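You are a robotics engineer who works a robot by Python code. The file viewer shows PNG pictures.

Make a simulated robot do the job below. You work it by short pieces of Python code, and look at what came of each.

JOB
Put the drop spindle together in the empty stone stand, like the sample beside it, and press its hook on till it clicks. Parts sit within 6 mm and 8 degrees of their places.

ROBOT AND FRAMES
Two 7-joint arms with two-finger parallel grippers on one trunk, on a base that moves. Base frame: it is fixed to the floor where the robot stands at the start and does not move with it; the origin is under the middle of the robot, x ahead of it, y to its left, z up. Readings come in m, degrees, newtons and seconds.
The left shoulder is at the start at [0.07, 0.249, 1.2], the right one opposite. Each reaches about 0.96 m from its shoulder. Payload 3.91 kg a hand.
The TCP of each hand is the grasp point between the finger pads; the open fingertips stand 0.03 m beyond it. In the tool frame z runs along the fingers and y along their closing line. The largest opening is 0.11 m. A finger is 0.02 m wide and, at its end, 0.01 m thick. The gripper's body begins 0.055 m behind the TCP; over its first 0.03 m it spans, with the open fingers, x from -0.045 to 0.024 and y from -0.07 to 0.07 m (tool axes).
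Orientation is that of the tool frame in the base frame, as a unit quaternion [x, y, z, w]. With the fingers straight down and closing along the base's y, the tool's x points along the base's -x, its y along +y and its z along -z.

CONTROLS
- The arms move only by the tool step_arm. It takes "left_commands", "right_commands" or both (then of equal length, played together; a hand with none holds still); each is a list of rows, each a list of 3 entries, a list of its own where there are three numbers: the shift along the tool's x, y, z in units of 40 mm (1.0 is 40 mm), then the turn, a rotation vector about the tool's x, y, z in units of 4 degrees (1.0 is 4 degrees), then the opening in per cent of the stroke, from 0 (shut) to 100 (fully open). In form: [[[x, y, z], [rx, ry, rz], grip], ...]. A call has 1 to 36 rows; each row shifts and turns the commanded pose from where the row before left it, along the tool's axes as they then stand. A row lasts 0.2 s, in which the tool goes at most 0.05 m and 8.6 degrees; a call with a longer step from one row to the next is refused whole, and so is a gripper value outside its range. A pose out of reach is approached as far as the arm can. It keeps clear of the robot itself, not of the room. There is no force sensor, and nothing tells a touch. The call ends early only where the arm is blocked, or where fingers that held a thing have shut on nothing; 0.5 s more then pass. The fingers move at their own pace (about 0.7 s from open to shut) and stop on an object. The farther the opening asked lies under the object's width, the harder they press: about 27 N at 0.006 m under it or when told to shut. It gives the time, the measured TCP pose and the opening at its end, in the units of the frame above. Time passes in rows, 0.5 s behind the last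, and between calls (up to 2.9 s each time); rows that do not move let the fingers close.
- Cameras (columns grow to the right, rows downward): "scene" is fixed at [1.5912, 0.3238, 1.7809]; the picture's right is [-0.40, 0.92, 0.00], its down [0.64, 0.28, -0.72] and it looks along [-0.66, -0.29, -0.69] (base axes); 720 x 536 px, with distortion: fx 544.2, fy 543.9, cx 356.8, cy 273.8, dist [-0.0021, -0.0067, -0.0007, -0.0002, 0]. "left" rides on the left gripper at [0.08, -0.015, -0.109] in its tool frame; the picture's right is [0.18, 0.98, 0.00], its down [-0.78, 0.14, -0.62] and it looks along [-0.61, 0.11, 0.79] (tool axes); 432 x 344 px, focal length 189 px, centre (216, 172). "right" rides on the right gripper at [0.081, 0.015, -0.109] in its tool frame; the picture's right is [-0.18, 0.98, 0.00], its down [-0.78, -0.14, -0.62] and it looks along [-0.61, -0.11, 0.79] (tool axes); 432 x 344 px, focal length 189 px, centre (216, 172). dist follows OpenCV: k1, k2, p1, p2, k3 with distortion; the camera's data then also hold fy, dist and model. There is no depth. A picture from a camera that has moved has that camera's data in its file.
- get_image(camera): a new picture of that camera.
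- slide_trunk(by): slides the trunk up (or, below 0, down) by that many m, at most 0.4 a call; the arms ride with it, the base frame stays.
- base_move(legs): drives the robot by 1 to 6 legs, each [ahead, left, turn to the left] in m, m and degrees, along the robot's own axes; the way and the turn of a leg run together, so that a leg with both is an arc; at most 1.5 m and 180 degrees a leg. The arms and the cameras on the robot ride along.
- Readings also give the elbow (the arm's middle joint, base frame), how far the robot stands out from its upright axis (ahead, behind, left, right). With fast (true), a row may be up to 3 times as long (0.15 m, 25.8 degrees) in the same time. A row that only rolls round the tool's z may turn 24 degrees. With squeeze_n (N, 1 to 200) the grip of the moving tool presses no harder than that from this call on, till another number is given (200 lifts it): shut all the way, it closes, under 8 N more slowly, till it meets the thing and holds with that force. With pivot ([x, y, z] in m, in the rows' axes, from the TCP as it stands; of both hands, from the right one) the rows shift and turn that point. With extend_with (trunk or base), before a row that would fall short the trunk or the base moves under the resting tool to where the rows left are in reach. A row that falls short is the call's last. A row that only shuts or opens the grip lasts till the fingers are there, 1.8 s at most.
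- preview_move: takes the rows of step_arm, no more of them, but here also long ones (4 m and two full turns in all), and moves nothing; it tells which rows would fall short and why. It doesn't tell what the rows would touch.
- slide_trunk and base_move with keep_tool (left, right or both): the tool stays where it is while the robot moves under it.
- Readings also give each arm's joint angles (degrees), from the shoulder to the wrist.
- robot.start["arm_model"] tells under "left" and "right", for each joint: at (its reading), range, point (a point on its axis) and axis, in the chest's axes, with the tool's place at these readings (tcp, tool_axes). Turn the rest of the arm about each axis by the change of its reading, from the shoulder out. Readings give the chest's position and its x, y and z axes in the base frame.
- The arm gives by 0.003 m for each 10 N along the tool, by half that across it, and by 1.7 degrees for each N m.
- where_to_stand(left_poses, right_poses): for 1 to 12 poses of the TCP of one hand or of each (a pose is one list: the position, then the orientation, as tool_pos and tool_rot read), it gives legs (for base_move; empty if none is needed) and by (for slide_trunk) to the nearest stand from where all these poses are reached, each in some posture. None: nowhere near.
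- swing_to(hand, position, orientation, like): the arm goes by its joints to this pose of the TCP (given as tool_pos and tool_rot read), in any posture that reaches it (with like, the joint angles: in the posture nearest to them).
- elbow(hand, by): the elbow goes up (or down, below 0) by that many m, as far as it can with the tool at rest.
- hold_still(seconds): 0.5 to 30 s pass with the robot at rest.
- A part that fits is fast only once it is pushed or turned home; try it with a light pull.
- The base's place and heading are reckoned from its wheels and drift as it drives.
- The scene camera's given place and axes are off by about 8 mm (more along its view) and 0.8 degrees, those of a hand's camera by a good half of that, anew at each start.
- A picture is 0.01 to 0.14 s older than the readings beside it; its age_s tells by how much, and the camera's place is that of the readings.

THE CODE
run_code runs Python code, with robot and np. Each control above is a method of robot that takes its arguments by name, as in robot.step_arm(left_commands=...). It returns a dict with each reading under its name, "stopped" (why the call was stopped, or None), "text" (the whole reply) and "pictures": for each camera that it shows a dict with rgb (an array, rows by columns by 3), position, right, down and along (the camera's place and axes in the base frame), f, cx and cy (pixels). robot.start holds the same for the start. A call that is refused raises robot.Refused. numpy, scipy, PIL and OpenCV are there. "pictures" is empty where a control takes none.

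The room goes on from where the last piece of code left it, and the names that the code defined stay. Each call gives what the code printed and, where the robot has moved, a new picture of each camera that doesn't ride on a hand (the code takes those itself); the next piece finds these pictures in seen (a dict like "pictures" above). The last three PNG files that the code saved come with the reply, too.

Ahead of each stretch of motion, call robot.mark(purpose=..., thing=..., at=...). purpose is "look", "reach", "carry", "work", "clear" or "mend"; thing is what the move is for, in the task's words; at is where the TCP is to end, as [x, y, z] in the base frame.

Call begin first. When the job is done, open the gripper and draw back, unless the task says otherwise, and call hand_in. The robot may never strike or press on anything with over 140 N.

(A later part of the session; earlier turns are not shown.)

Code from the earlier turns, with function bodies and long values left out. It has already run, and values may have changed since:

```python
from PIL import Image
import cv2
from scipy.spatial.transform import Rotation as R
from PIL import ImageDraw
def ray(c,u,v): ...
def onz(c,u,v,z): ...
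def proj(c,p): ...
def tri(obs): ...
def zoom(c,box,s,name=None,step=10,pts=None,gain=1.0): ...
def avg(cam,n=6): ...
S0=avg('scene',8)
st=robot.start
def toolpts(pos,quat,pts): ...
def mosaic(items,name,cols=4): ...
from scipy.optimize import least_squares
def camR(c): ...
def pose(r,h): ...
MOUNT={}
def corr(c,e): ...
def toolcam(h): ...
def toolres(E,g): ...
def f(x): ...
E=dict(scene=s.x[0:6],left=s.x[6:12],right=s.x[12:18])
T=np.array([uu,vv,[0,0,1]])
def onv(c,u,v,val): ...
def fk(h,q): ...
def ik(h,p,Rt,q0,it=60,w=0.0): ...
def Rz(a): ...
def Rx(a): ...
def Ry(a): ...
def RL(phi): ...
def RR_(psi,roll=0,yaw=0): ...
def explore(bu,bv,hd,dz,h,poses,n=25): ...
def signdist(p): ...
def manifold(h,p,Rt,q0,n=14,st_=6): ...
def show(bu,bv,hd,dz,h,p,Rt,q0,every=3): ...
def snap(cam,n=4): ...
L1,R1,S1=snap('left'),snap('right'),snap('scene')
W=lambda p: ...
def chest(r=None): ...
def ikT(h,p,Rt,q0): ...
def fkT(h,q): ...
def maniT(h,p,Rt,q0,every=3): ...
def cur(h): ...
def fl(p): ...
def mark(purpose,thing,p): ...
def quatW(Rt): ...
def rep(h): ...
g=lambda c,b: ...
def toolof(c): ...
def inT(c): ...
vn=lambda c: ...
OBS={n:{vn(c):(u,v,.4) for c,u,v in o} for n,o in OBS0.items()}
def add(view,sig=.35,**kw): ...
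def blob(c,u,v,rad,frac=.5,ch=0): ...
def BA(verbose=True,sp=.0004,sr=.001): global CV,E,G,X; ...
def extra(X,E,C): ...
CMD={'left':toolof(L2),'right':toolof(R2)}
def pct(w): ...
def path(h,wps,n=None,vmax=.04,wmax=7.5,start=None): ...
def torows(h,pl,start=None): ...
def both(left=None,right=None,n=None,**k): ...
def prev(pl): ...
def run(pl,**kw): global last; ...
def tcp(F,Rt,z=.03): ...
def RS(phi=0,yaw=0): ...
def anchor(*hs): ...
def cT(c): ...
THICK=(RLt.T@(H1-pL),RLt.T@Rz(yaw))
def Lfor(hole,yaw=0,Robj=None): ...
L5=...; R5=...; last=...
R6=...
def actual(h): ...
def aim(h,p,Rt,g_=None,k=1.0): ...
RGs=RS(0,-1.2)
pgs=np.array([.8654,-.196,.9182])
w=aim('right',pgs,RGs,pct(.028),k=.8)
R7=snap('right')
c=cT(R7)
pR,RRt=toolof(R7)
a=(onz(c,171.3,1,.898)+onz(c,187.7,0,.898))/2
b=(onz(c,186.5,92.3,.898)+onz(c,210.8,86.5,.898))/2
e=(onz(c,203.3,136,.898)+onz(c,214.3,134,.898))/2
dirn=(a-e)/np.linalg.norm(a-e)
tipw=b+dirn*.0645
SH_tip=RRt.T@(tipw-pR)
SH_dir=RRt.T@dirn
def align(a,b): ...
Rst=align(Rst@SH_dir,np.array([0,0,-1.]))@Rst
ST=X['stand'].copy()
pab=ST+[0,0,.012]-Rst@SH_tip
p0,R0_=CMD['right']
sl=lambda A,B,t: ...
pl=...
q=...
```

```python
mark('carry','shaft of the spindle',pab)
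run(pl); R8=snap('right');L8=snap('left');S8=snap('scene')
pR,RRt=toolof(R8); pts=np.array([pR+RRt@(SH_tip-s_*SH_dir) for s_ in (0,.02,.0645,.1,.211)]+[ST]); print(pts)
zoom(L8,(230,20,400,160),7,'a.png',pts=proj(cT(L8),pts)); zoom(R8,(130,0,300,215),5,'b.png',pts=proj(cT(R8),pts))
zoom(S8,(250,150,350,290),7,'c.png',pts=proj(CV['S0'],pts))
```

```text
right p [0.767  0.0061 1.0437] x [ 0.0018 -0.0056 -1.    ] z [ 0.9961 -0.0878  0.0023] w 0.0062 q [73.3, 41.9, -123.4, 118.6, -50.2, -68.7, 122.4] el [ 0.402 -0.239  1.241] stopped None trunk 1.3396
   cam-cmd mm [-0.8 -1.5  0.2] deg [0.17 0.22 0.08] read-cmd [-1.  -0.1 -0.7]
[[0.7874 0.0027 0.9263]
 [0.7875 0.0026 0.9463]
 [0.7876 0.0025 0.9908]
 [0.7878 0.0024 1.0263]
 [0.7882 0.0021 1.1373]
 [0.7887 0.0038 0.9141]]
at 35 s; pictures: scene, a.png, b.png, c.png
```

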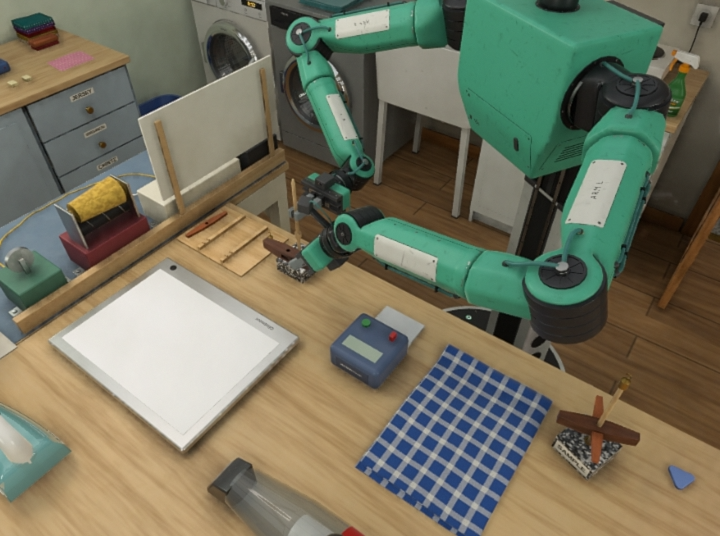

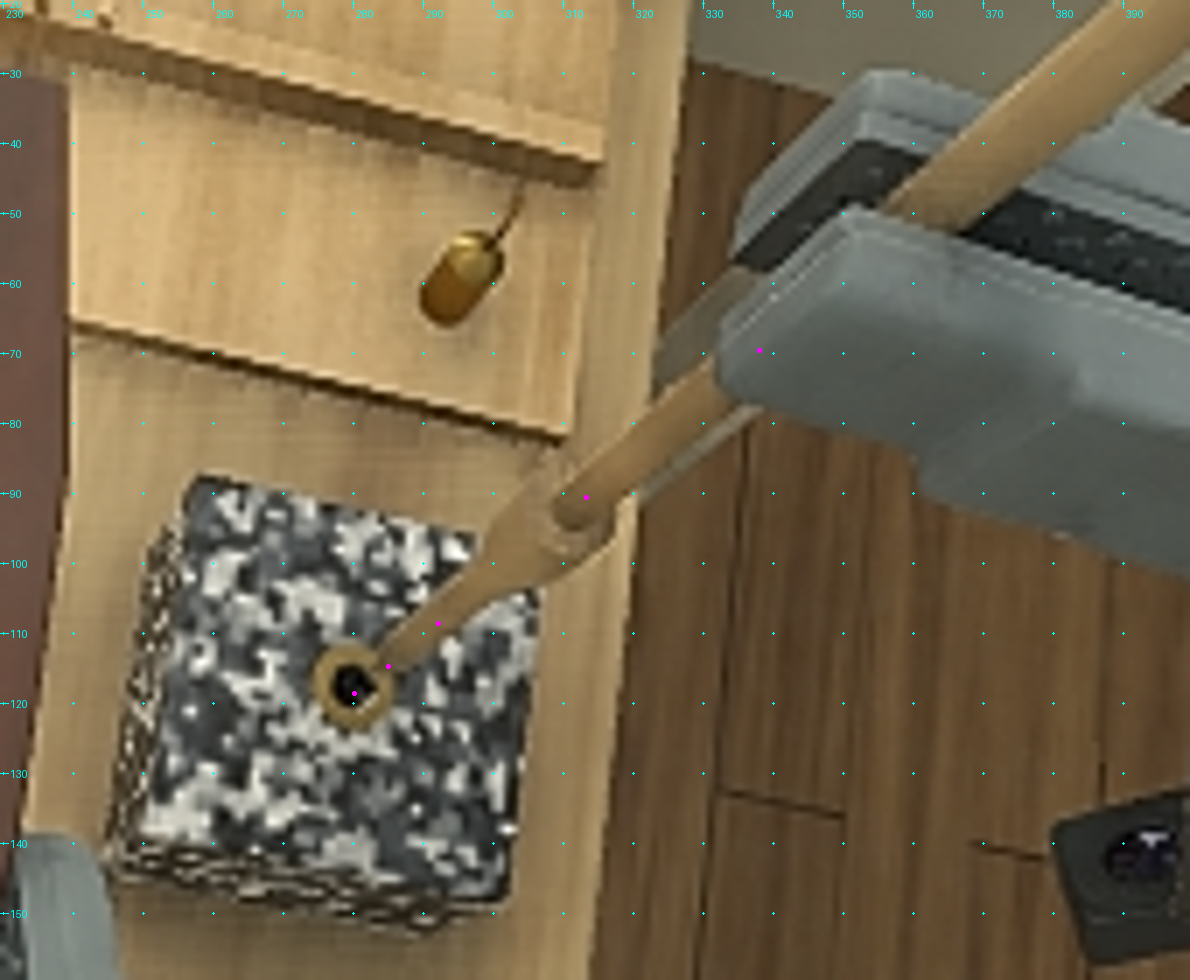

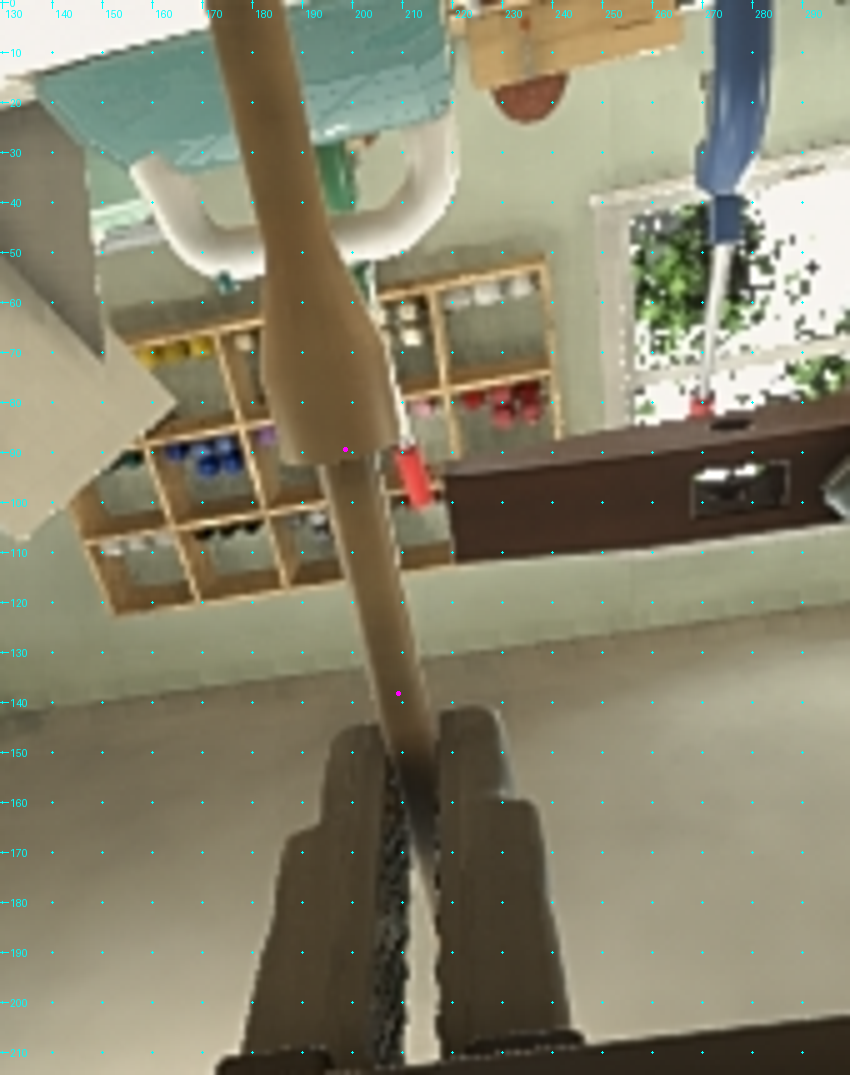

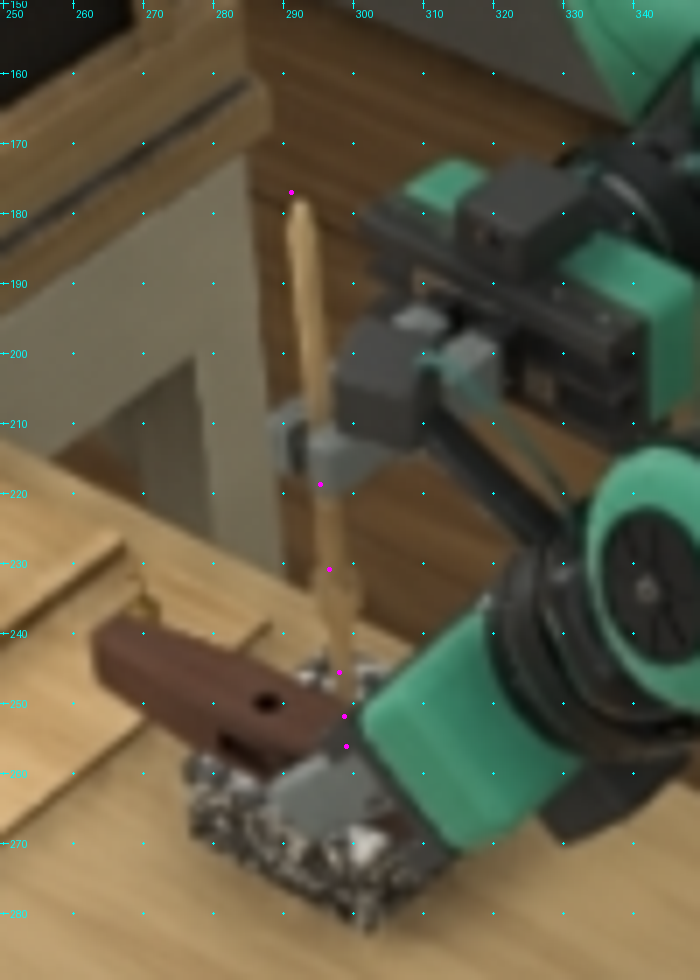

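```python
print(toolof(L5),toolof(L8)); print(np.degrees(R.from_matrix(toolof(L8)[1]@toolof(L5)[1].T).as_rotvec()), T@(L8['position']-L5['position']))
def shift(c1,c2,b):
    M=np.eye(2,3,dtype=np.float32); _,M=cv2.findTransformECC(g(c1,b),g(c2,b),M,cv2.MOTION_TRANSLATION,(3,100,1e-6),None,3); return M[:,2]
print('img shift',shift(L5,L8,(250,125,305,155)),shift(L5,L8,(120,110,160,170)),shift(L5,L8,(280,35,315,75)))
print(proj(cT(L5),ST),proj(cT(L8),ST)); print(last['text'])
print([T@c['poses']['left'][0] for c in (L5,R5,R6,R7,R8)])
zoom(R7,(165,0,240,150),7,'a.png');zoom(R8,(165,0,240,150),7,'b.png')
Image.fromarray(np.hstack([np.array(Image.open('a.png')),np.array(Image.open('b.png'))])).save('a.png')
zoom(L8,(268,70,340,128),16,'b.png',step=5); zoom(R8,(210,60,370,125),8,'c.png',gain=1.5)
```

```text
(array([0.889 , 0.112 , 1.0476]), array([[ 0.0015, -1.    ,  0.0073],
       [-0.7131, -0.0062, -0.7011],
       [ 0.7011, -0.0042, -0.7131]])) (array([0.8896, 0.1115, 1.048 ]), array([[ 0.002 , -1.    ,  0.0077],
       [-0.7128, -0.0069, -0.7014],
       [ 0.7014, -0.0041, -0.7128]]))
[-0.0254  0.0061  0.0354] [ 0.0006 -0.0005  0.0004]
img shift [-0.0564  0.2464] [0.4068 0.4422] [-0.2329  0.4612]
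[279.8806 117.8716] [280.1196 118.5016]
t: 35.0
left_tool_pos: [0.892, -0.0829, 1.048]
left_tool_rot: [-0.581, 0.721, -0.239, -0.292]
left_gripper_width: 0.0246
left_joint angles: [78.1, 39.7, -98.8, 107.3, -118.2, 34.2, 19.6]
left_elbow: [1.04, 0.3902, 1.2735]
right_tool_pos: [0.75, -0.1606, 1.0437]
right_tool_rot: [0.106, 0.698, -0.11, 0.699]
right_gripper_width: 0.0062
right_joint angles: [73.3, 41.9, -123.4, 118.6, -50.2, -68.7, 122.4]
right_elbow: [0.3411, -0.3202, 1.2411]
right joints allow a turn about the tool's z of: [220.0, -310.0]
trunk travel left (down, up): [-0.776, 0.164]
robot x, y, heading: [0.4262, 0.2929, -43.4]
stands out: [0.636, 0.29, 0.563, 0.588]
chest position: [0.4288, 0.2907, 1.3396]
chest axes: [[0.7274, -0.6862, -0.0038], [0.6863, 0.7274, 0.0002], [0.0027, -0.0027, 1.0]]
[array([0.8884, 0.1125, 1.0468]), array([0.8885, 0.1125, 1.048 ]), array([0.8886, 0.1128, 1.0481]), array([0.8889, 0.1129, 1.048 ]), array([0.8887, 0.1127, 1.048 ])]
at 35 s; pictures: a.png, b.png, c.png
```

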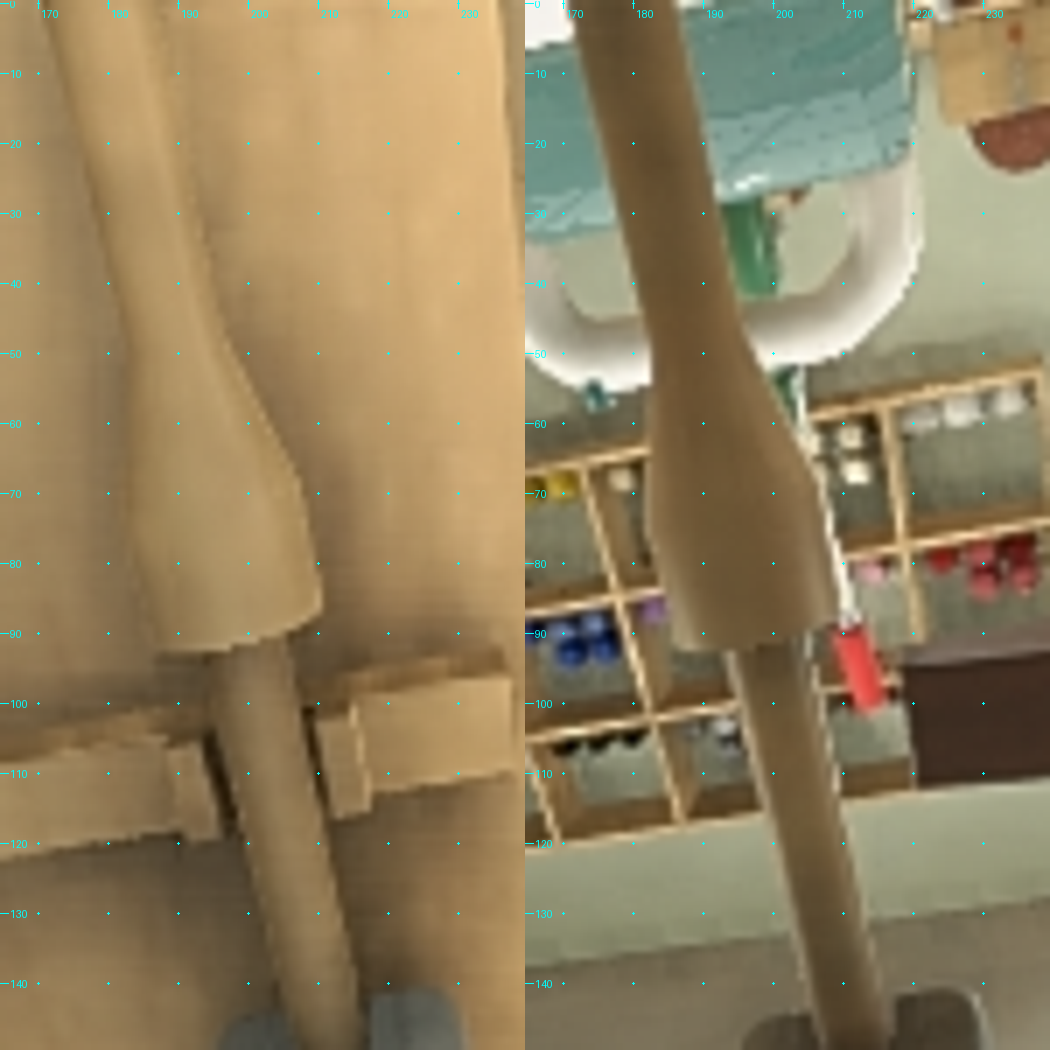

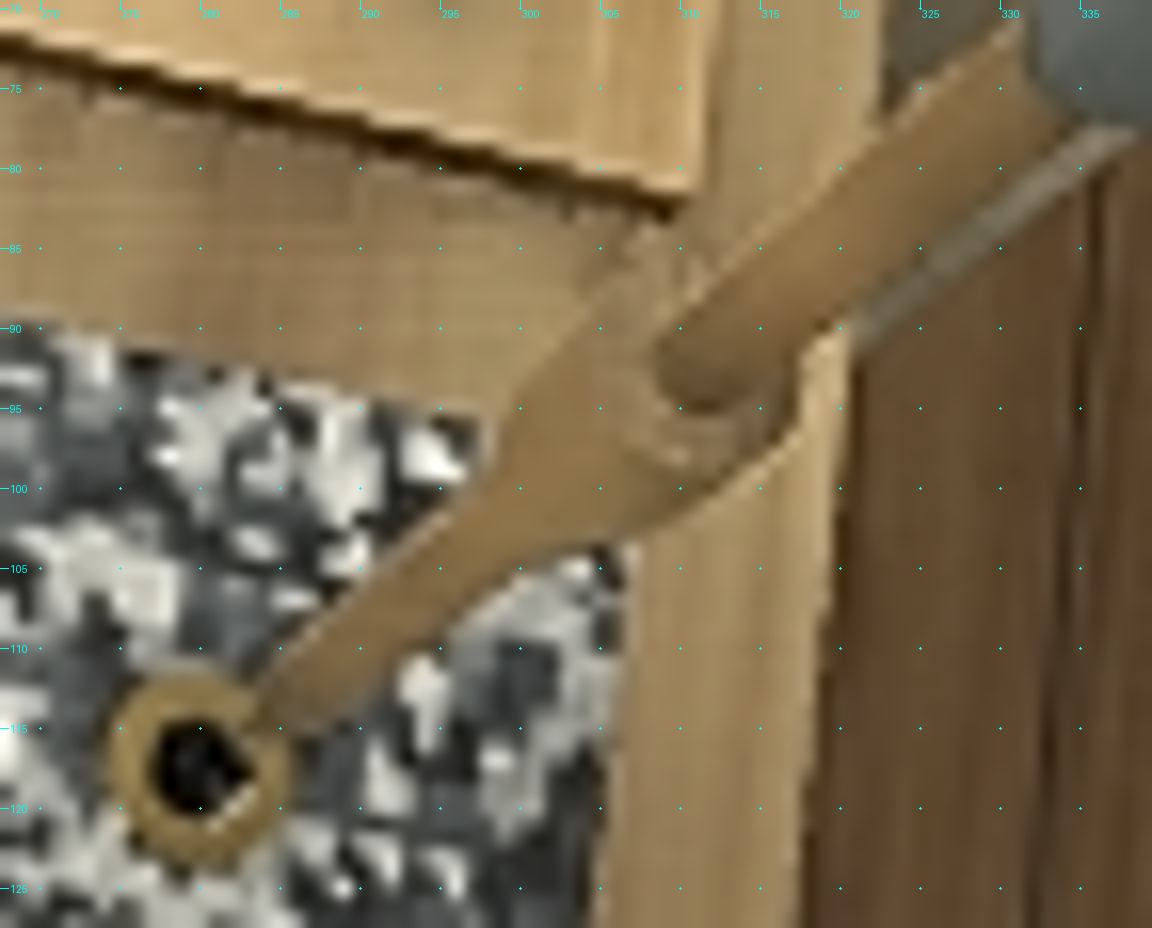

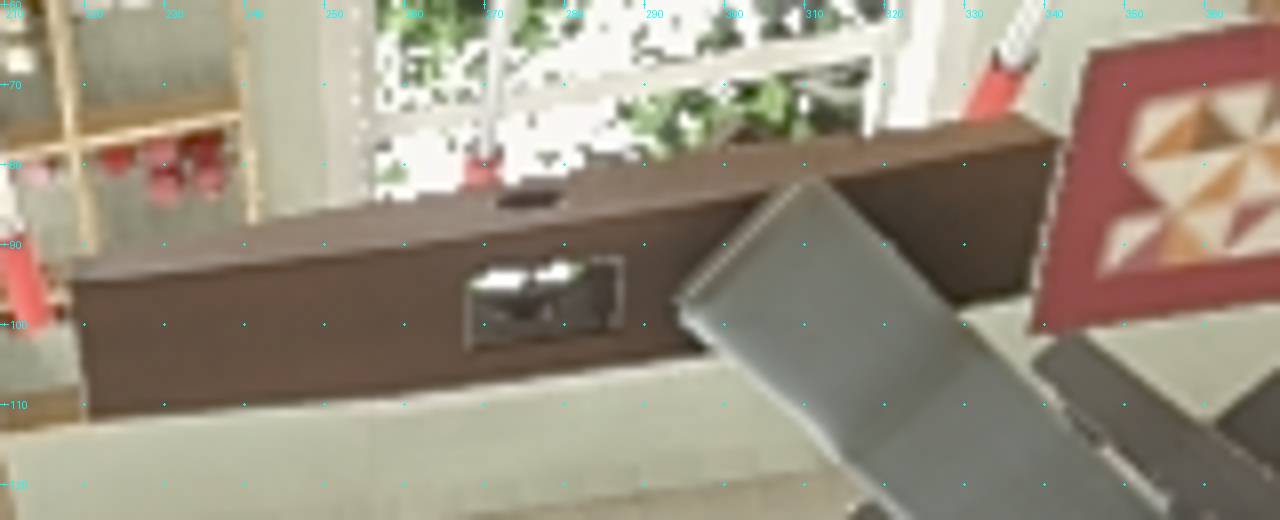

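```python
def refit(c,obs,sp=.001,sr=.002):
    """small pose correction of one view from known 3D points"""
    def f(e):
        d=inT(corr(c,E[c['cam']]+e)); return np.r_[e/np.array([sp]*3+[sr]*3),np.ravel([(proj(d,p)-uv)/s_ for p,uv,s_ in obs])]
    s=least_squares(f,np.zeros(6),x_scale=.001); print('refit',np.round(s.x*1000,1),np.round(s.fun[6:],1)); return inT(corr(c,E[c['cam']]+s.x))
c8=refit(L8,[(ST,np.array([279.8,117.5]),.15),(X['trayA'],np.array([310.9,82.2]),.4)])
print('shoulder',onz(c8,311.4,91.9,.9908),'tip',onz(c8,283.9,115.1,.9263),'ST',ST)
print(tri([(c8,311.4,91.9),(CV['S0'],297.5,232)]),onz(CV['S0'],292.6,178.3,1.1373))
# slot in right camera, in thick-arm frame
pL,RLt=toolof(L8); Ho=pL+RLt@THICK[0]; Ro=RLt@THICK[1]; cr=cT(R8)
def onplane(c,u,v,p,n):
    o,d=ray(c,u,v); return o+d*((p-o)@n)/(d@n)
for nme,uv,xx in [('s1',(267.9,93.4),-.013),('s2',(287.3,91.3),-.013),('s3',(286.8,101),-.013),('s4',(268,103.2),-.013),('bot',(277,86.9),-.013),('top',(277,107.4),-.013),('e1',(218.3,94.5),-.007),('e2',(220.5,112.3),-.007),('e3',(342.3,76.8),-.007),('fing',(293.7,97.3),-.014)]:
    print(nme,Ro.T@(onplane(cr,*uv,Ho+xx*Ro[:,0],Ro[:,0])-Ho))
print(Ro.T@(pL+RLt@[.01,.0125,.03]-Ho))
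```

```text
refit [ 0.4  1.   0.2 -1.1  0.3  0.2] [ 0.2  0.3 -0.4 -0.3]
shoulder [0.7892 0.0059 0.9908] tip [0.7883 0.005  0.9263] ST [0.7887 0.0038 0.9141]
(array([0.7883, 0.0052, 0.9893]), [0.3, 0.3]) [0.7903 0.0077 1.1373]
s1 [-0.013  -0.0104 -0.0145]
s2 [-0.013   0.0096 -0.0137]
s3 [-0.013   0.0096 -0.0034]
s4 [-0.013  -0.0104 -0.0039]
bot [-0.013  -0.0011 -0.0198]
top [-0.013  -0.0006  0.0022]
e1 [-0.007  -0.0644 -0.0195]
e2 [-0.007  -0.0652  0.0013]
e3 [-0.007   0.0641 -0.0182]
fing [-0.014   0.0163 -0.0068]
[-0.0128  0.0164 -0.0087]
at 35 s; pictures: none, as the robot has not moved
```

```python
p0,R0_=CMD['right']; R1_=Rx(.4)@R0_
p1=p0+[.0004,-.0015,-.012]; p2=p0+[.0004,-.0015,-.043]
mark('carry','shaft of the spindle',p2)
run(both(right=[(p1,R1_,0),(p2,R1_,0)],vmax=.009))
R9=snap('right');L9=snap('left');S9=snap('scene')
pR,RRt=toolof(R9); pts=np.array([pR+RRt@(SH_tip-s_*SH_dir) for s_ in (0,.0645,.211)]+[ST]); print(pts)
zoom(L9,(230,20,400,160),7,'a.png',pts=proj(cT(L9),pts)); zoom(R9,(165,0,240,150),7,'b.png')
```

```text
right p [0.7688 0.0047 1.0053] x [ 0.0112  0.0022 -0.9999] z [ 0.9965 -0.0835  0.011 ] w 0.0068 q [69.3, 40.0, -123.9, 112.9, -54.6, -69.1, 126.5] el [ 0.406 -0.231  1.215] stopped None trunk 1.3399
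   cam-cmd mm [-0.9 -0.6  3.4] deg [ 0.2  -0.35  0.2 ] read-cmd [0.4 0.1 3.9]
[[0.7889 0.003  0.8866]
 [0.7885 0.0023 0.9511]
 [0.7876 0.0008 1.0976]
 [0.7887 0.0038 0.9141]]
at 37 s; pictures: scene, a.png, b.png
```

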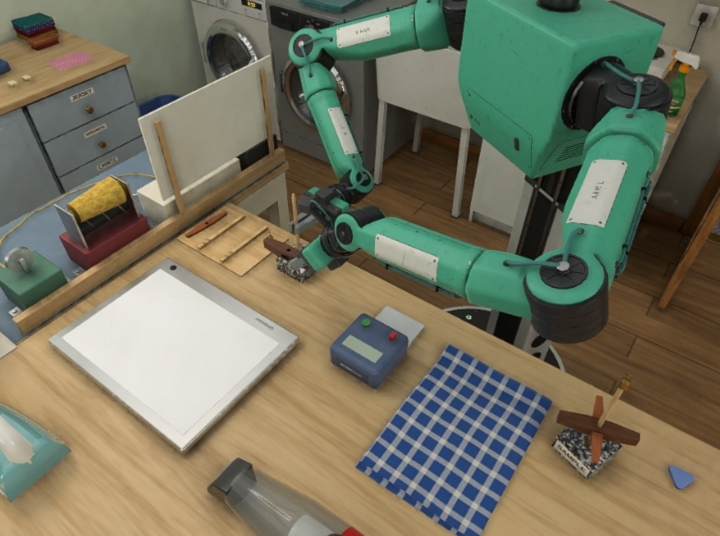

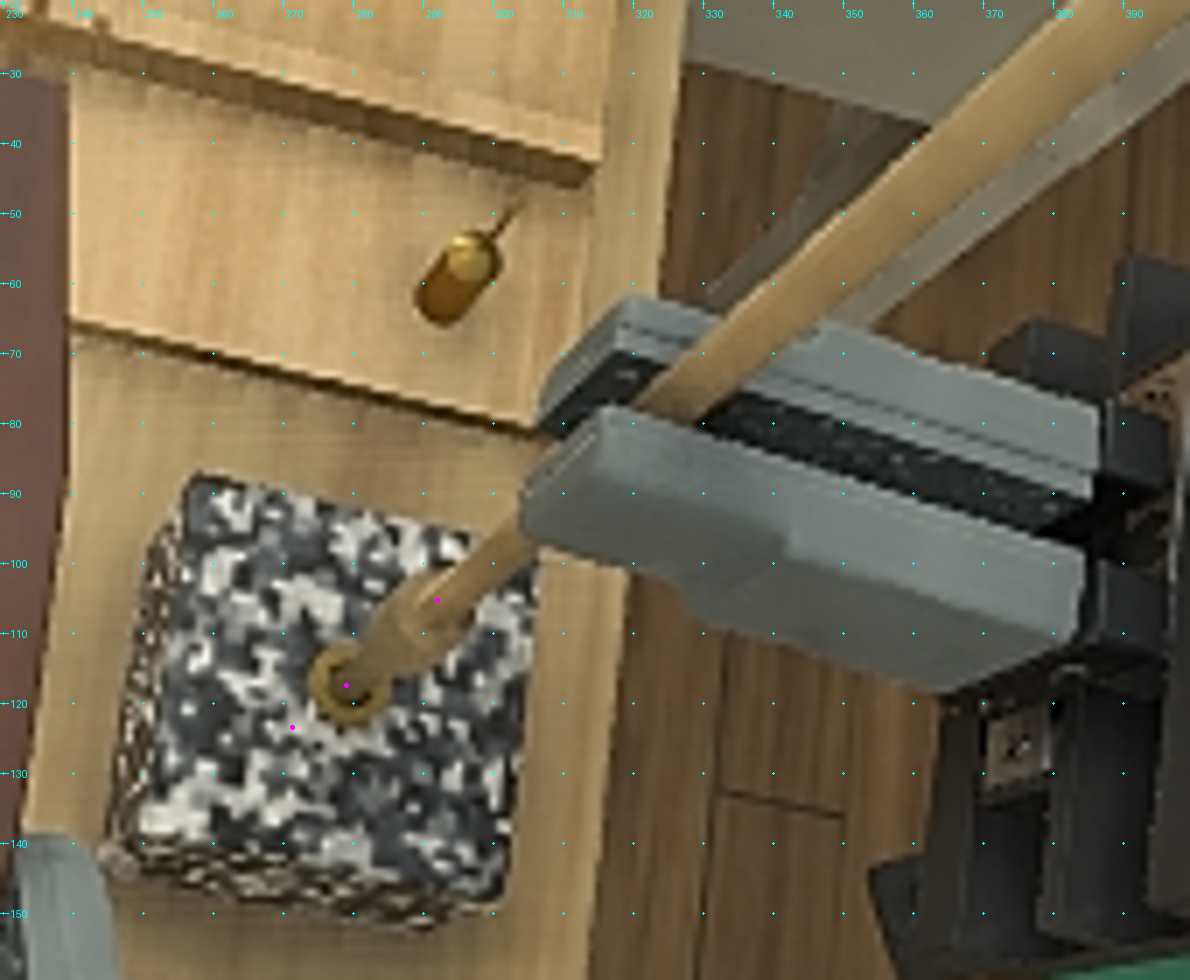

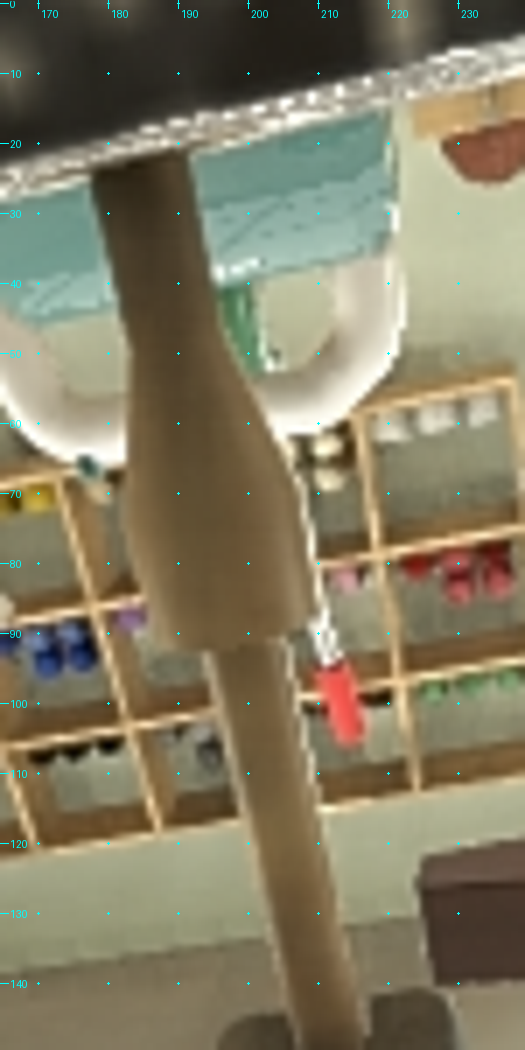

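```python
cs_=CV['S0']
cor=[onz(cs_,u,v,.914) for u,v in [(555.5,434.5),(590,470.5),(621.7,446)]]; ctr=(cor[0]+cor[2])/2; print(cor,ctr,np.linalg.norm(cor[0]-cor[2]))
print([onz(cs_,u,v,.88) for u,v in [(551,446),(586.5,479.5)]])
def onaxis(c,u,v,xy):
    o,d=ray(c,u,v); t=(np.array(xy)-o[:2])@d[:2]/(d[:2]@d[:2]); return o+d*t
for nme,uv in dict(thicktop=(598.8,424.3),captop=(625.3,381.3),capbot=(622.3,386),hooktop=(628,373.3)).items(): print(nme,onaxis(cs_,*uv,ctr[:2]))
print('mine top',onaxis(cs_,293.8,193,ST[:2]))
zoom(S9,(270,180,330,240),14,'a.png',step=5); zoom(S0,(600,365,645,410),20,'b.png',step=5,gain=1.3); zoom(R7,(0,45,70,100),16,'c.png',step=5)
```

```text
[array([0.8911, 0.6692, 0.914 ]), array([0.9226, 0.7408, 0.914 ]), array([0.8465, 0.7722, 0.914 ])] [0.8688 0.7207 0.914 ] 0.11224186247463012
[array([0.8946, 0.6712, 0.88  ]), array([0.92  , 0.7444, 0.88  ])]
thicktop [0.8689 0.7216 0.9689]
captop [0.869  0.7218 1.0952]
capbot [0.8689 0.7217 1.0825]
hooktop [0.8687 0.7193 1.1137]
mine top [0.7877 0.0048 1.0972]
at 37 s; pictures: a.png, b.png, c.png
```

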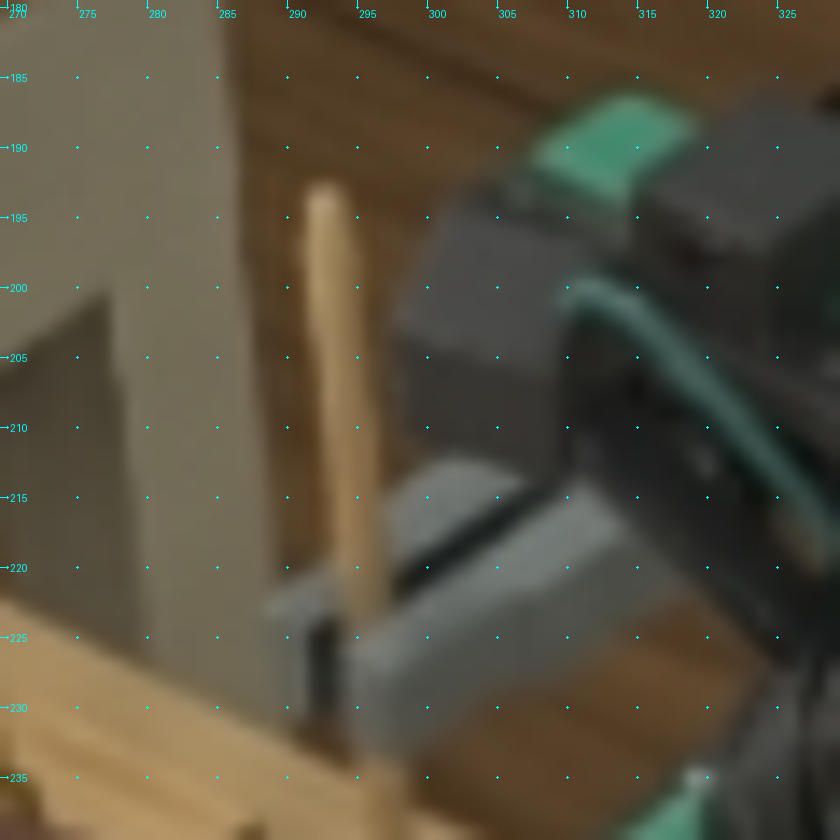

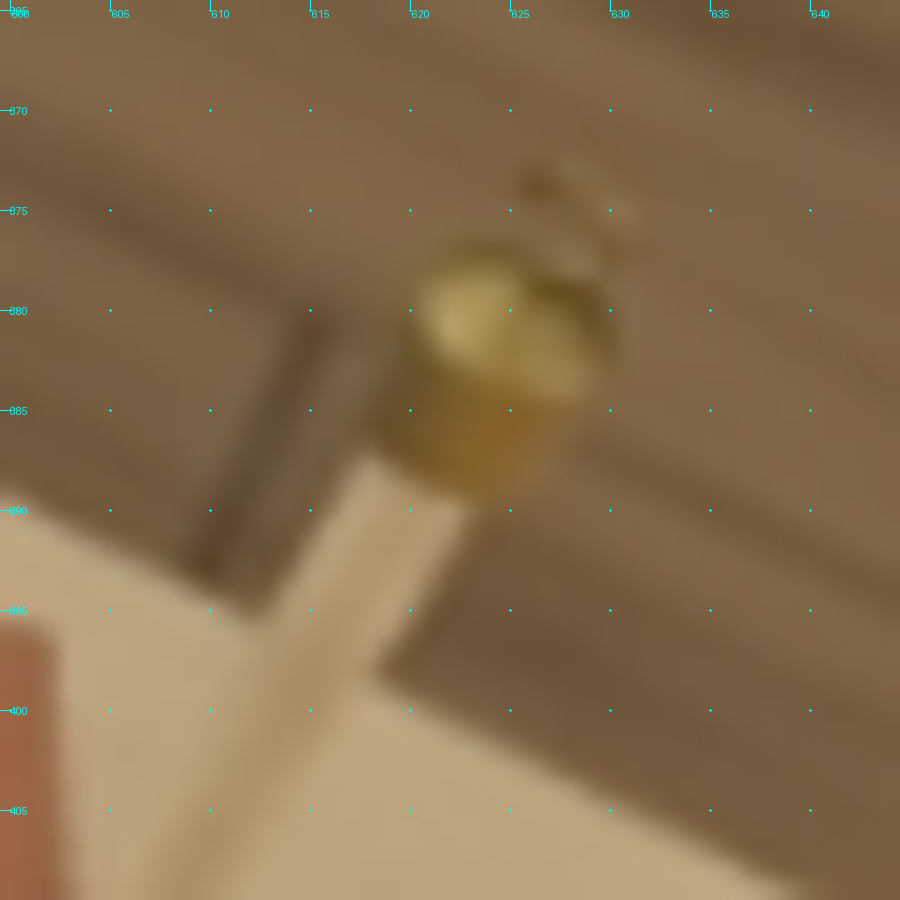

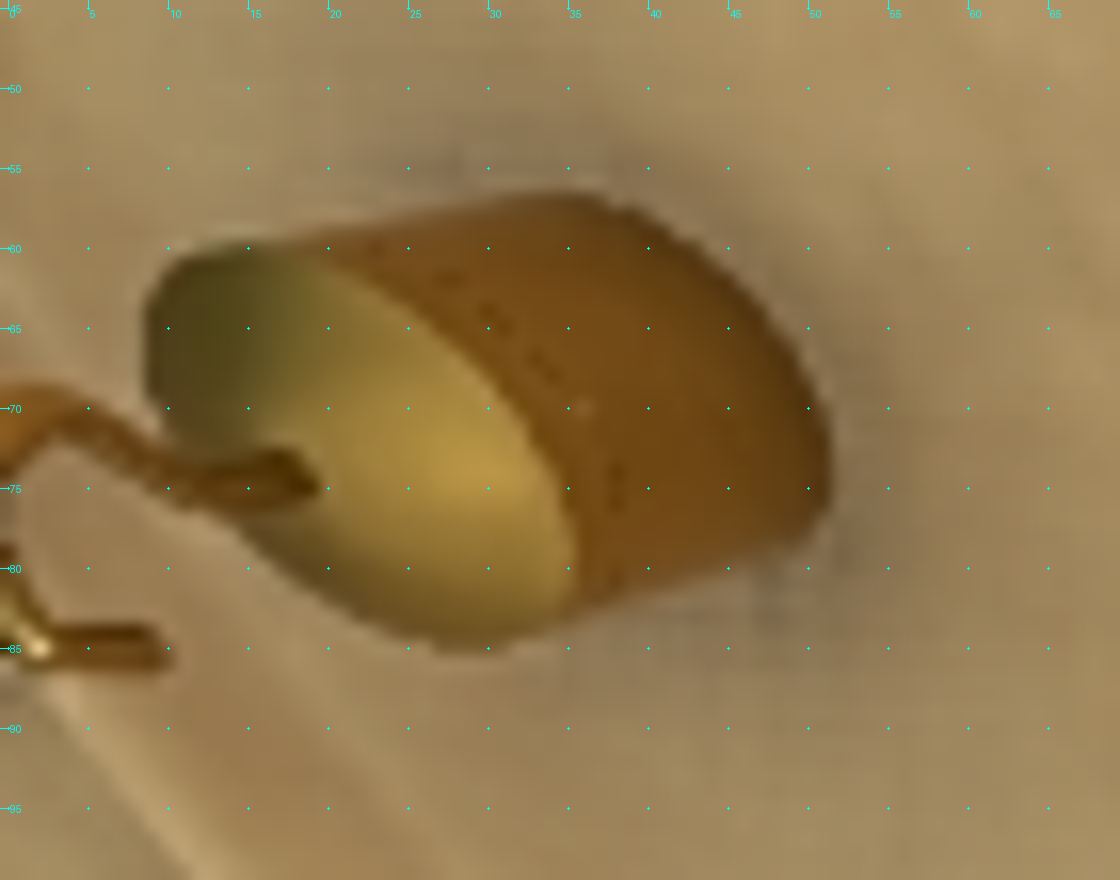

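```python
from scipy.ndimage import map_coordinates, gaussian_filter
def edges(c,segs,srch=2.5,step=2.,trim=1.5,mask=None,ming=6):
    """segs: list of (P,Q) 3D. returns list of (seg idx,t,edge px,normal)"""
    im=c['rgb'].astype(float); out=[]
    for i,(A,B) in enumerate(segs):
        a,b=proj(c,A),proj(c,B); Ln=np.linalg.norm(b-a)
        if Ln<2*trim+1 or Ln>2000: continue
        tv=(b-a)/Ln; n=np.array([-tv[1],tv[0]])
        for t in np.linspace(trim/Ln,1-trim/Ln,max(2,int(Ln/step))):
            p=proj(c,A+t*(B-A))
            if not(3<p[0]<im.shape[1]-4 and 3<p[1]<im.shape[0]-4) or (mask is not None and mask(p)): continue
            s=np.arange(-srch-1,srch+1.01,.25); pr=0
            for o in (-.7,0,.7):
                q=p+s[:,None]*n+o*tv; pr=pr+np.stack([map_coordinates(im[...,k],[q[:,1],q[:,0]],order=1) for k in range(3)],1)/3
            gd=np.linalg.norm(pr[4:]-pr[:-4],axis=1); ss=s[2:-2]; k=gd.argmax()
            if gd[k]<ming or k<2 or k>len(gd)-3: continue
            w=np.clip(gd-.6*gd[k],0,None)*(np.abs(ss-ss[k])<1.3); out.append((i,t,p+n*(w@ss/w.sum()),n))
    return out
def fitmodel(views,x0,sig,iters=3,srch=(3,2,1.5),extra=None,px=.4):
    """views: list of (cam, segfun(x), mask)"""
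    x=np.array(x0,float); x0=np.array(x0,float); sig=np.array(sig,float)
    for it in range(iters):
        ed=[edges(c,sf(x),srch[min(it,len(srch)-1)],mask=m) for c,sf,m in views]
        pk=[(np.array([e[0] for e in E_]),np.array([e[1] for e in E_]),np.array([e[2] for e in E_]),np.array([e[3] for e in E_])) for E_ in ed]
        def f(x):
            r=[(x-x0)/sig]
            for (c,sf,m),(I,t,q,n) in zip(views,pk):
                if len(I)==0: continue
                S=np.array(sf(x)); P_=S[I,0]+t[:,None]*(S[I,1]-S[I,0]); r.append(((proj(c,P_)-q)*n).sum(1)/px)
            if extra: r.append(extra(x))
            return np.concatenate(r)
        s=least_squares(f,x,loss='cauchy',x_scale=sig); x=s.x
    sd=np.sqrt(np.diag(np.linalg.pinv(s.jac.T@s.jac))); print('fit n',[len(e) for e in ed],'med px',round(np.median(np.abs(s.fun[len(x):]))*px,2)); return x,sd
def poly(L,a,w,e): return np.array([[-L,-e],[-a,-w],[a,-w],[L,-e],[L,e],[a,w],[-a,w],[-L,e]])
def loop(P_): return [(P_[i],P_[(i+1)%len(P_)]) for i in range(len(P_))]
def draw(c,segs,box,s,name,gain=1.0):
    im=zoom(c,box,s,gain=gain); d=ImageDraw.Draw(im)
    for A,B in segs:
        a,b=[(proj(c,P_)-box[:2]+.5)*s for P_ in (A,B)]; d.line([*a,*b],fill=(0,255,0))
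    im.save(name)
def thin_sf(x):
    P_=np.c_[poly(*x[4:8]),np.zeros(8)]@Rz(x[3]).T+x[:3]; Bt=P_-[0,0,x[8]]
    return loop(P_)+[(Bt[4],Bt[5]),(Bt[5],Bt[6]),(Bt[6],Bt[7])]
xt,sd=fitmodel([(CV[k],thin_sf,None) for k in ('L2','L3','L4','R6')]+[(CV['L1'],lambda x:thin_sf(x)[:8],None)],[.8096,-.2905,.8925,-5.5,.065,.022,.009,.0045,.008],[.002,.002,.001,2,.002,.005,.002,.002,.002]); print(xt,sd)
def thick_sf(x): return loop(np.c_[poly(*x[4:8]),np.zeros(8)]@Rz(x[3]+90).T+x[:3])
xk,sd=fitmodel([(CV[k],thick_sf,None) for k in ('L2','L3')],[.8147,-.199,.9155,1.6,.065,.022,.013,.007],[.002,.002,.0005,2,.002,.005,.002,.002]); print(xk,sd)
draw(CV['L3'],thin_sf(xt)+thick_sf(xk),(160,15,300,195),6,'a.png')
print('sign R0 top',[onz(CV['R0'],*uv,1.2) for uv in [(264.3,107.5),(245.5,209),(256,107)]],'bottom(-v face)',[onz(CV['R0'],*uv,.98) for uv in [(232.5,59),(220,209)]])
zoom(R1,(140,80,290,215),7,'b.png'); zoom(L1,(0,0,100,190),6,'c.png')
```

```text
fit n [72, 163, 181, 96, 50] med px 0.16
[ 0.8092 -0.291   0.8916 -5.5305  0.0651  0.0203  0.0088  0.0048  0.0074] [0.0001 0.0003 0.0004 0.0454 0.0002 0.001  0.0001 0.0001 0.0001]
fit n [86, 144] med px 0.16
[ 0.8145 -0.1981  0.916   1.6848  0.0647  0.0196  0.013   0.0069] [0.0001 0.0004 0.0007 0.0629 0.0003 0.0008 0.0001 0.0001]
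sign R0 top [array([ 0.4564, -0.3397,  1.2   ]), array([ 0.5497, -0.3405,  1.2   ]), array([ 0.4562, -0.3449,  1.2   ])] bottom(-v face) [array([ 0.4578, -0.3442,  0.98  ]), array([ 0.803 , -0.3523,  0.98  ])]
at 37 s; pictures: a.png, b.png, c.png
```

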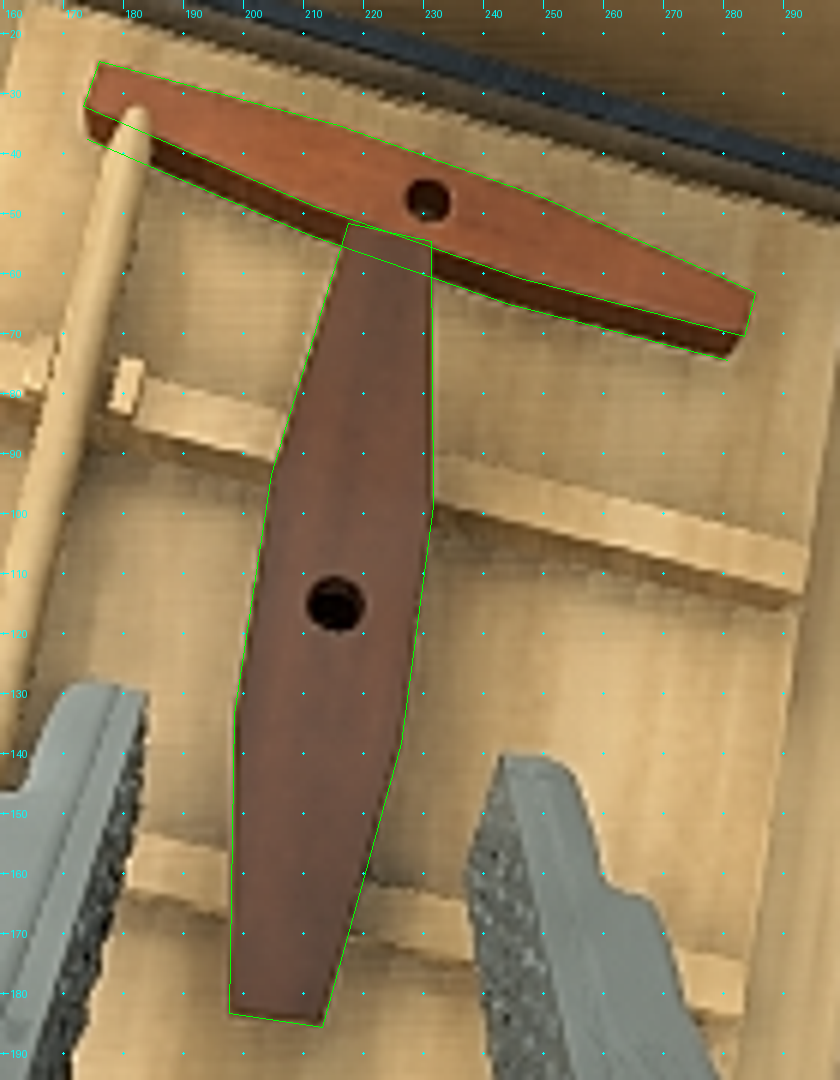

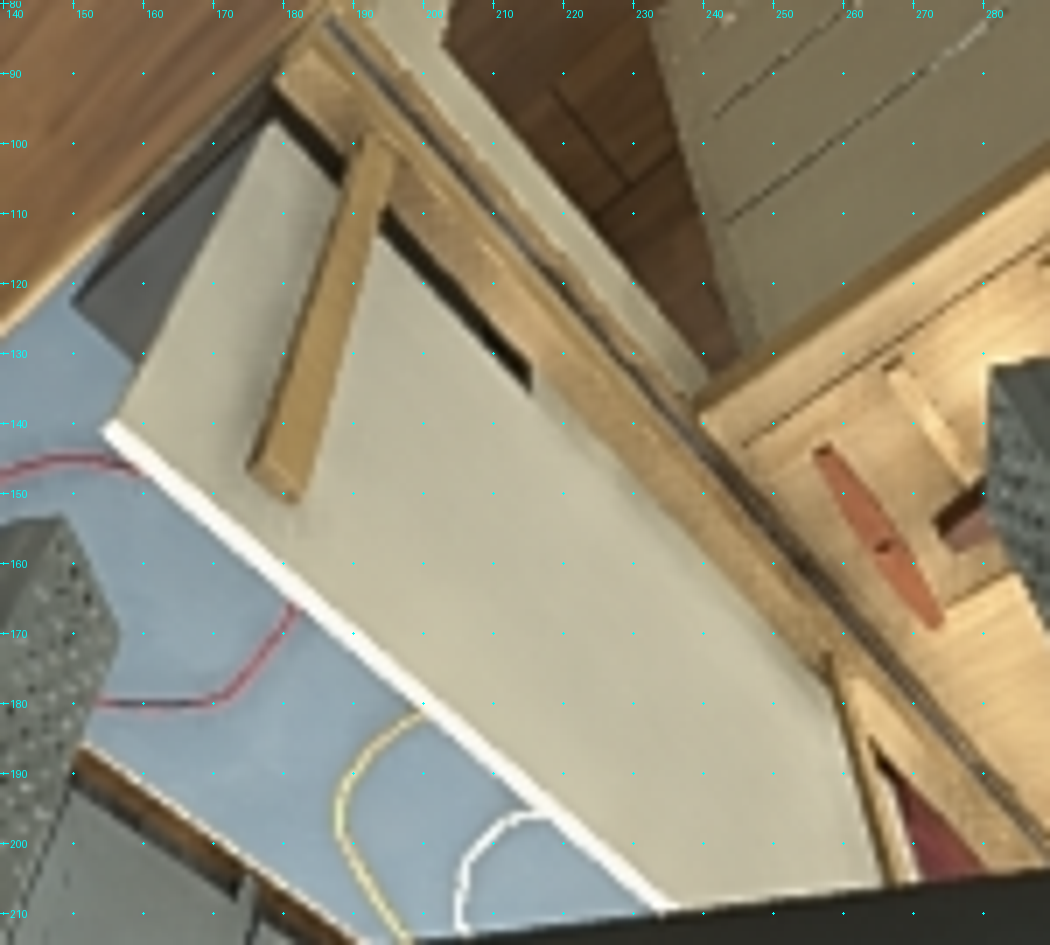

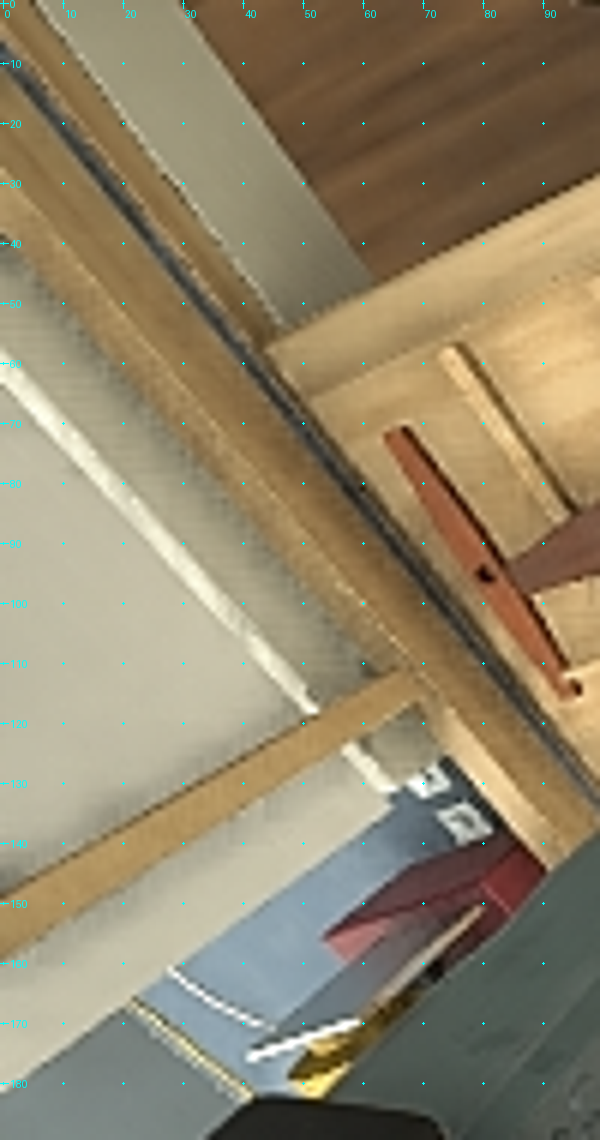

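```python
print('far bottom',tri([(CV['L1'],65,133),(CV['S0'],164,200)]))
print('near top',tri([(CV['R1'],156,139.5),(CV['R0'],264.3,107.5)]))
print('near bottom',tri([(CV['R1'],178.5,96),(CV['R0'],233.8,59)]))
for z in (1.195,1.2): print('top line',onz(CV['R1'],237,209.3,z),onz(CV['S0'],139,119,z))
for z in (.975,.98): print('bottom line',onz(CV['L1'],0,64,z),onz(CV['L1'],50,119,z),onz(CV['L3'],415,26,z),onz(CV['R1'],215,135.5,z))
print('post',[onz(CV['L1'],*uv,.917) for uv in [(67,111),(70.5,116.5)]],'rail edge',[onz(CV['L1'],*uv,.917) for uv in [(28,66),(90,140)]])
```

```text
far bottom (array([ 0.873 , -0.3469,  0.9786]), [1.1, 1.1])
near top (array([ 0.4565, -0.3393,  1.1987]), [0.3, 0.3])
near bottom (array([ 0.4572, -0.3413,  0.9704]), [1.6, 1.6])
top line [ 0.6684 -0.3451  1.195 ] [ 0.8716 -0.353   1.195 ]
top line [ 0.6636 -0.3419  1.2   ] [ 0.8768 -0.3445  1.2   ]
bottom line [ 0.6895 -0.3492  0.975 ] [ 0.8274 -0.3537  0.975 ] [ 0.6818 -0.2743  0.975 ] [ 0.5947 -0.3426  0.975 ]
bottom line [ 0.6906 -0.3443  0.98  ] [ 0.827  -0.3486  0.98  ] [ 0.6883 -0.2674  0.98  ] [ 0.5929 -0.3409  0.98  ]
post [array([ 0.8302, -0.3437,  0.917 ]), array([ 0.8467, -0.3473,  0.917 ])] rail edge [array([ 0.7053, -0.3439,  0.917 ]), array([ 0.93  , -0.3502,  0.917 ])]
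at 37 s; pictures: none, as the robot has not moved
```

```python
def armT(h,r):
    o,B=chest(r); p,Rt,pts,axs=fk(h,r[h+'_joint angles']); off=np.array(r[h+'_tool_pos'])-(B@p+o)
    return (pts@B.T+o+off)@T.T, axs@B.T@T.T
def circ(c,n,r,k=24):
    a=np.cross(n,[.3,.5,.8]);a/=np.linalg.norm(a);b=np.cross(n,a); return loop([c+r*(np.cos(t)*a+np.sin(t)*b) for t in np.linspace(0,2*np.pi,k,endpoint=False)])
pts,axs=armT('left',st); sg=[(pts[3],pts[5])]+[s_ for d in (-.05,0,.05) for s_ in circ(pts[5]+d*axs[5],axs[5],.04)]
draw(inT(corr(S0,E['scene'])),sg,np.array((370,0,620,150)),5,'a.png',1.3)
pts,axs=armT('right',last); sg=[(pts[3],pts[5])]+[s_ for d in (-.05,.05) for s_ in circ(pts[5]+d*axs[5],axs[5],.04)]; print(axs[5])
pts,axs=armT('left',last); sg+=[(pts[3],pts[5])]+[s_ for d in (-.05,.05) for s_ in circ(pts[5]+d*axs[5],axs[5],.04)]; print(axs[5])
c=dict(CV['S0']);c['rgb']=S9['rgb']; draw(c,sg,np.array((270,10,480,290)),4,'b.png',1.3)
maniT('right',[.76,-.28,.915],RR_(8,5,-5.5),[77,27,-104,63,83,-47,-1]);
```

```text
[0.0404 0.5949 0.8027]
[ 0.943  -0.2304  0.2401]
   right [  97.   32. -147.   73.  111.  -35.    5.] el [ 0.48 -0.22  1.37] sign [0.202 0.144 0.098 0.08  0.069]
   right [  88.   40. -126.   73.   93.  -46.    9.] el [ 0.43 -0.24  1.32] sign [0.154 0.108 0.082 0.075 0.069]
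   right [  74.   44. -100.   73.   78.  -59.    8.] el [ 0.4  -0.24  1.25] sign [0.125 0.086 0.079 0.074 0.069]
   right [ 58.  43. -73.  73.  65. -70.   4.] el [ 0.38 -0.22  1.19] sign [0.139 0.096 0.087 0.078 0.069]
   right [ 45.  37. -47.  73.  50. -81.  -3.] el [ 0.37 -0.19  1.12] sign [0.17  0.124 0.105 0.087 0.069]
   right [ 36.  27. -23.  73.  32. -90. -14.] el [ 0.39 -0.13  1.06] sign [0.213 0.167 0.134 0.101 0.069]
   right [ 33.  13.  -2.  73.  12. -96. -28.] el [ 0.43 -0.06  1.02] sign [0.272 0.219 0.169 0.119 0.069]
at 37 s; pictures: a.png, b.png
```

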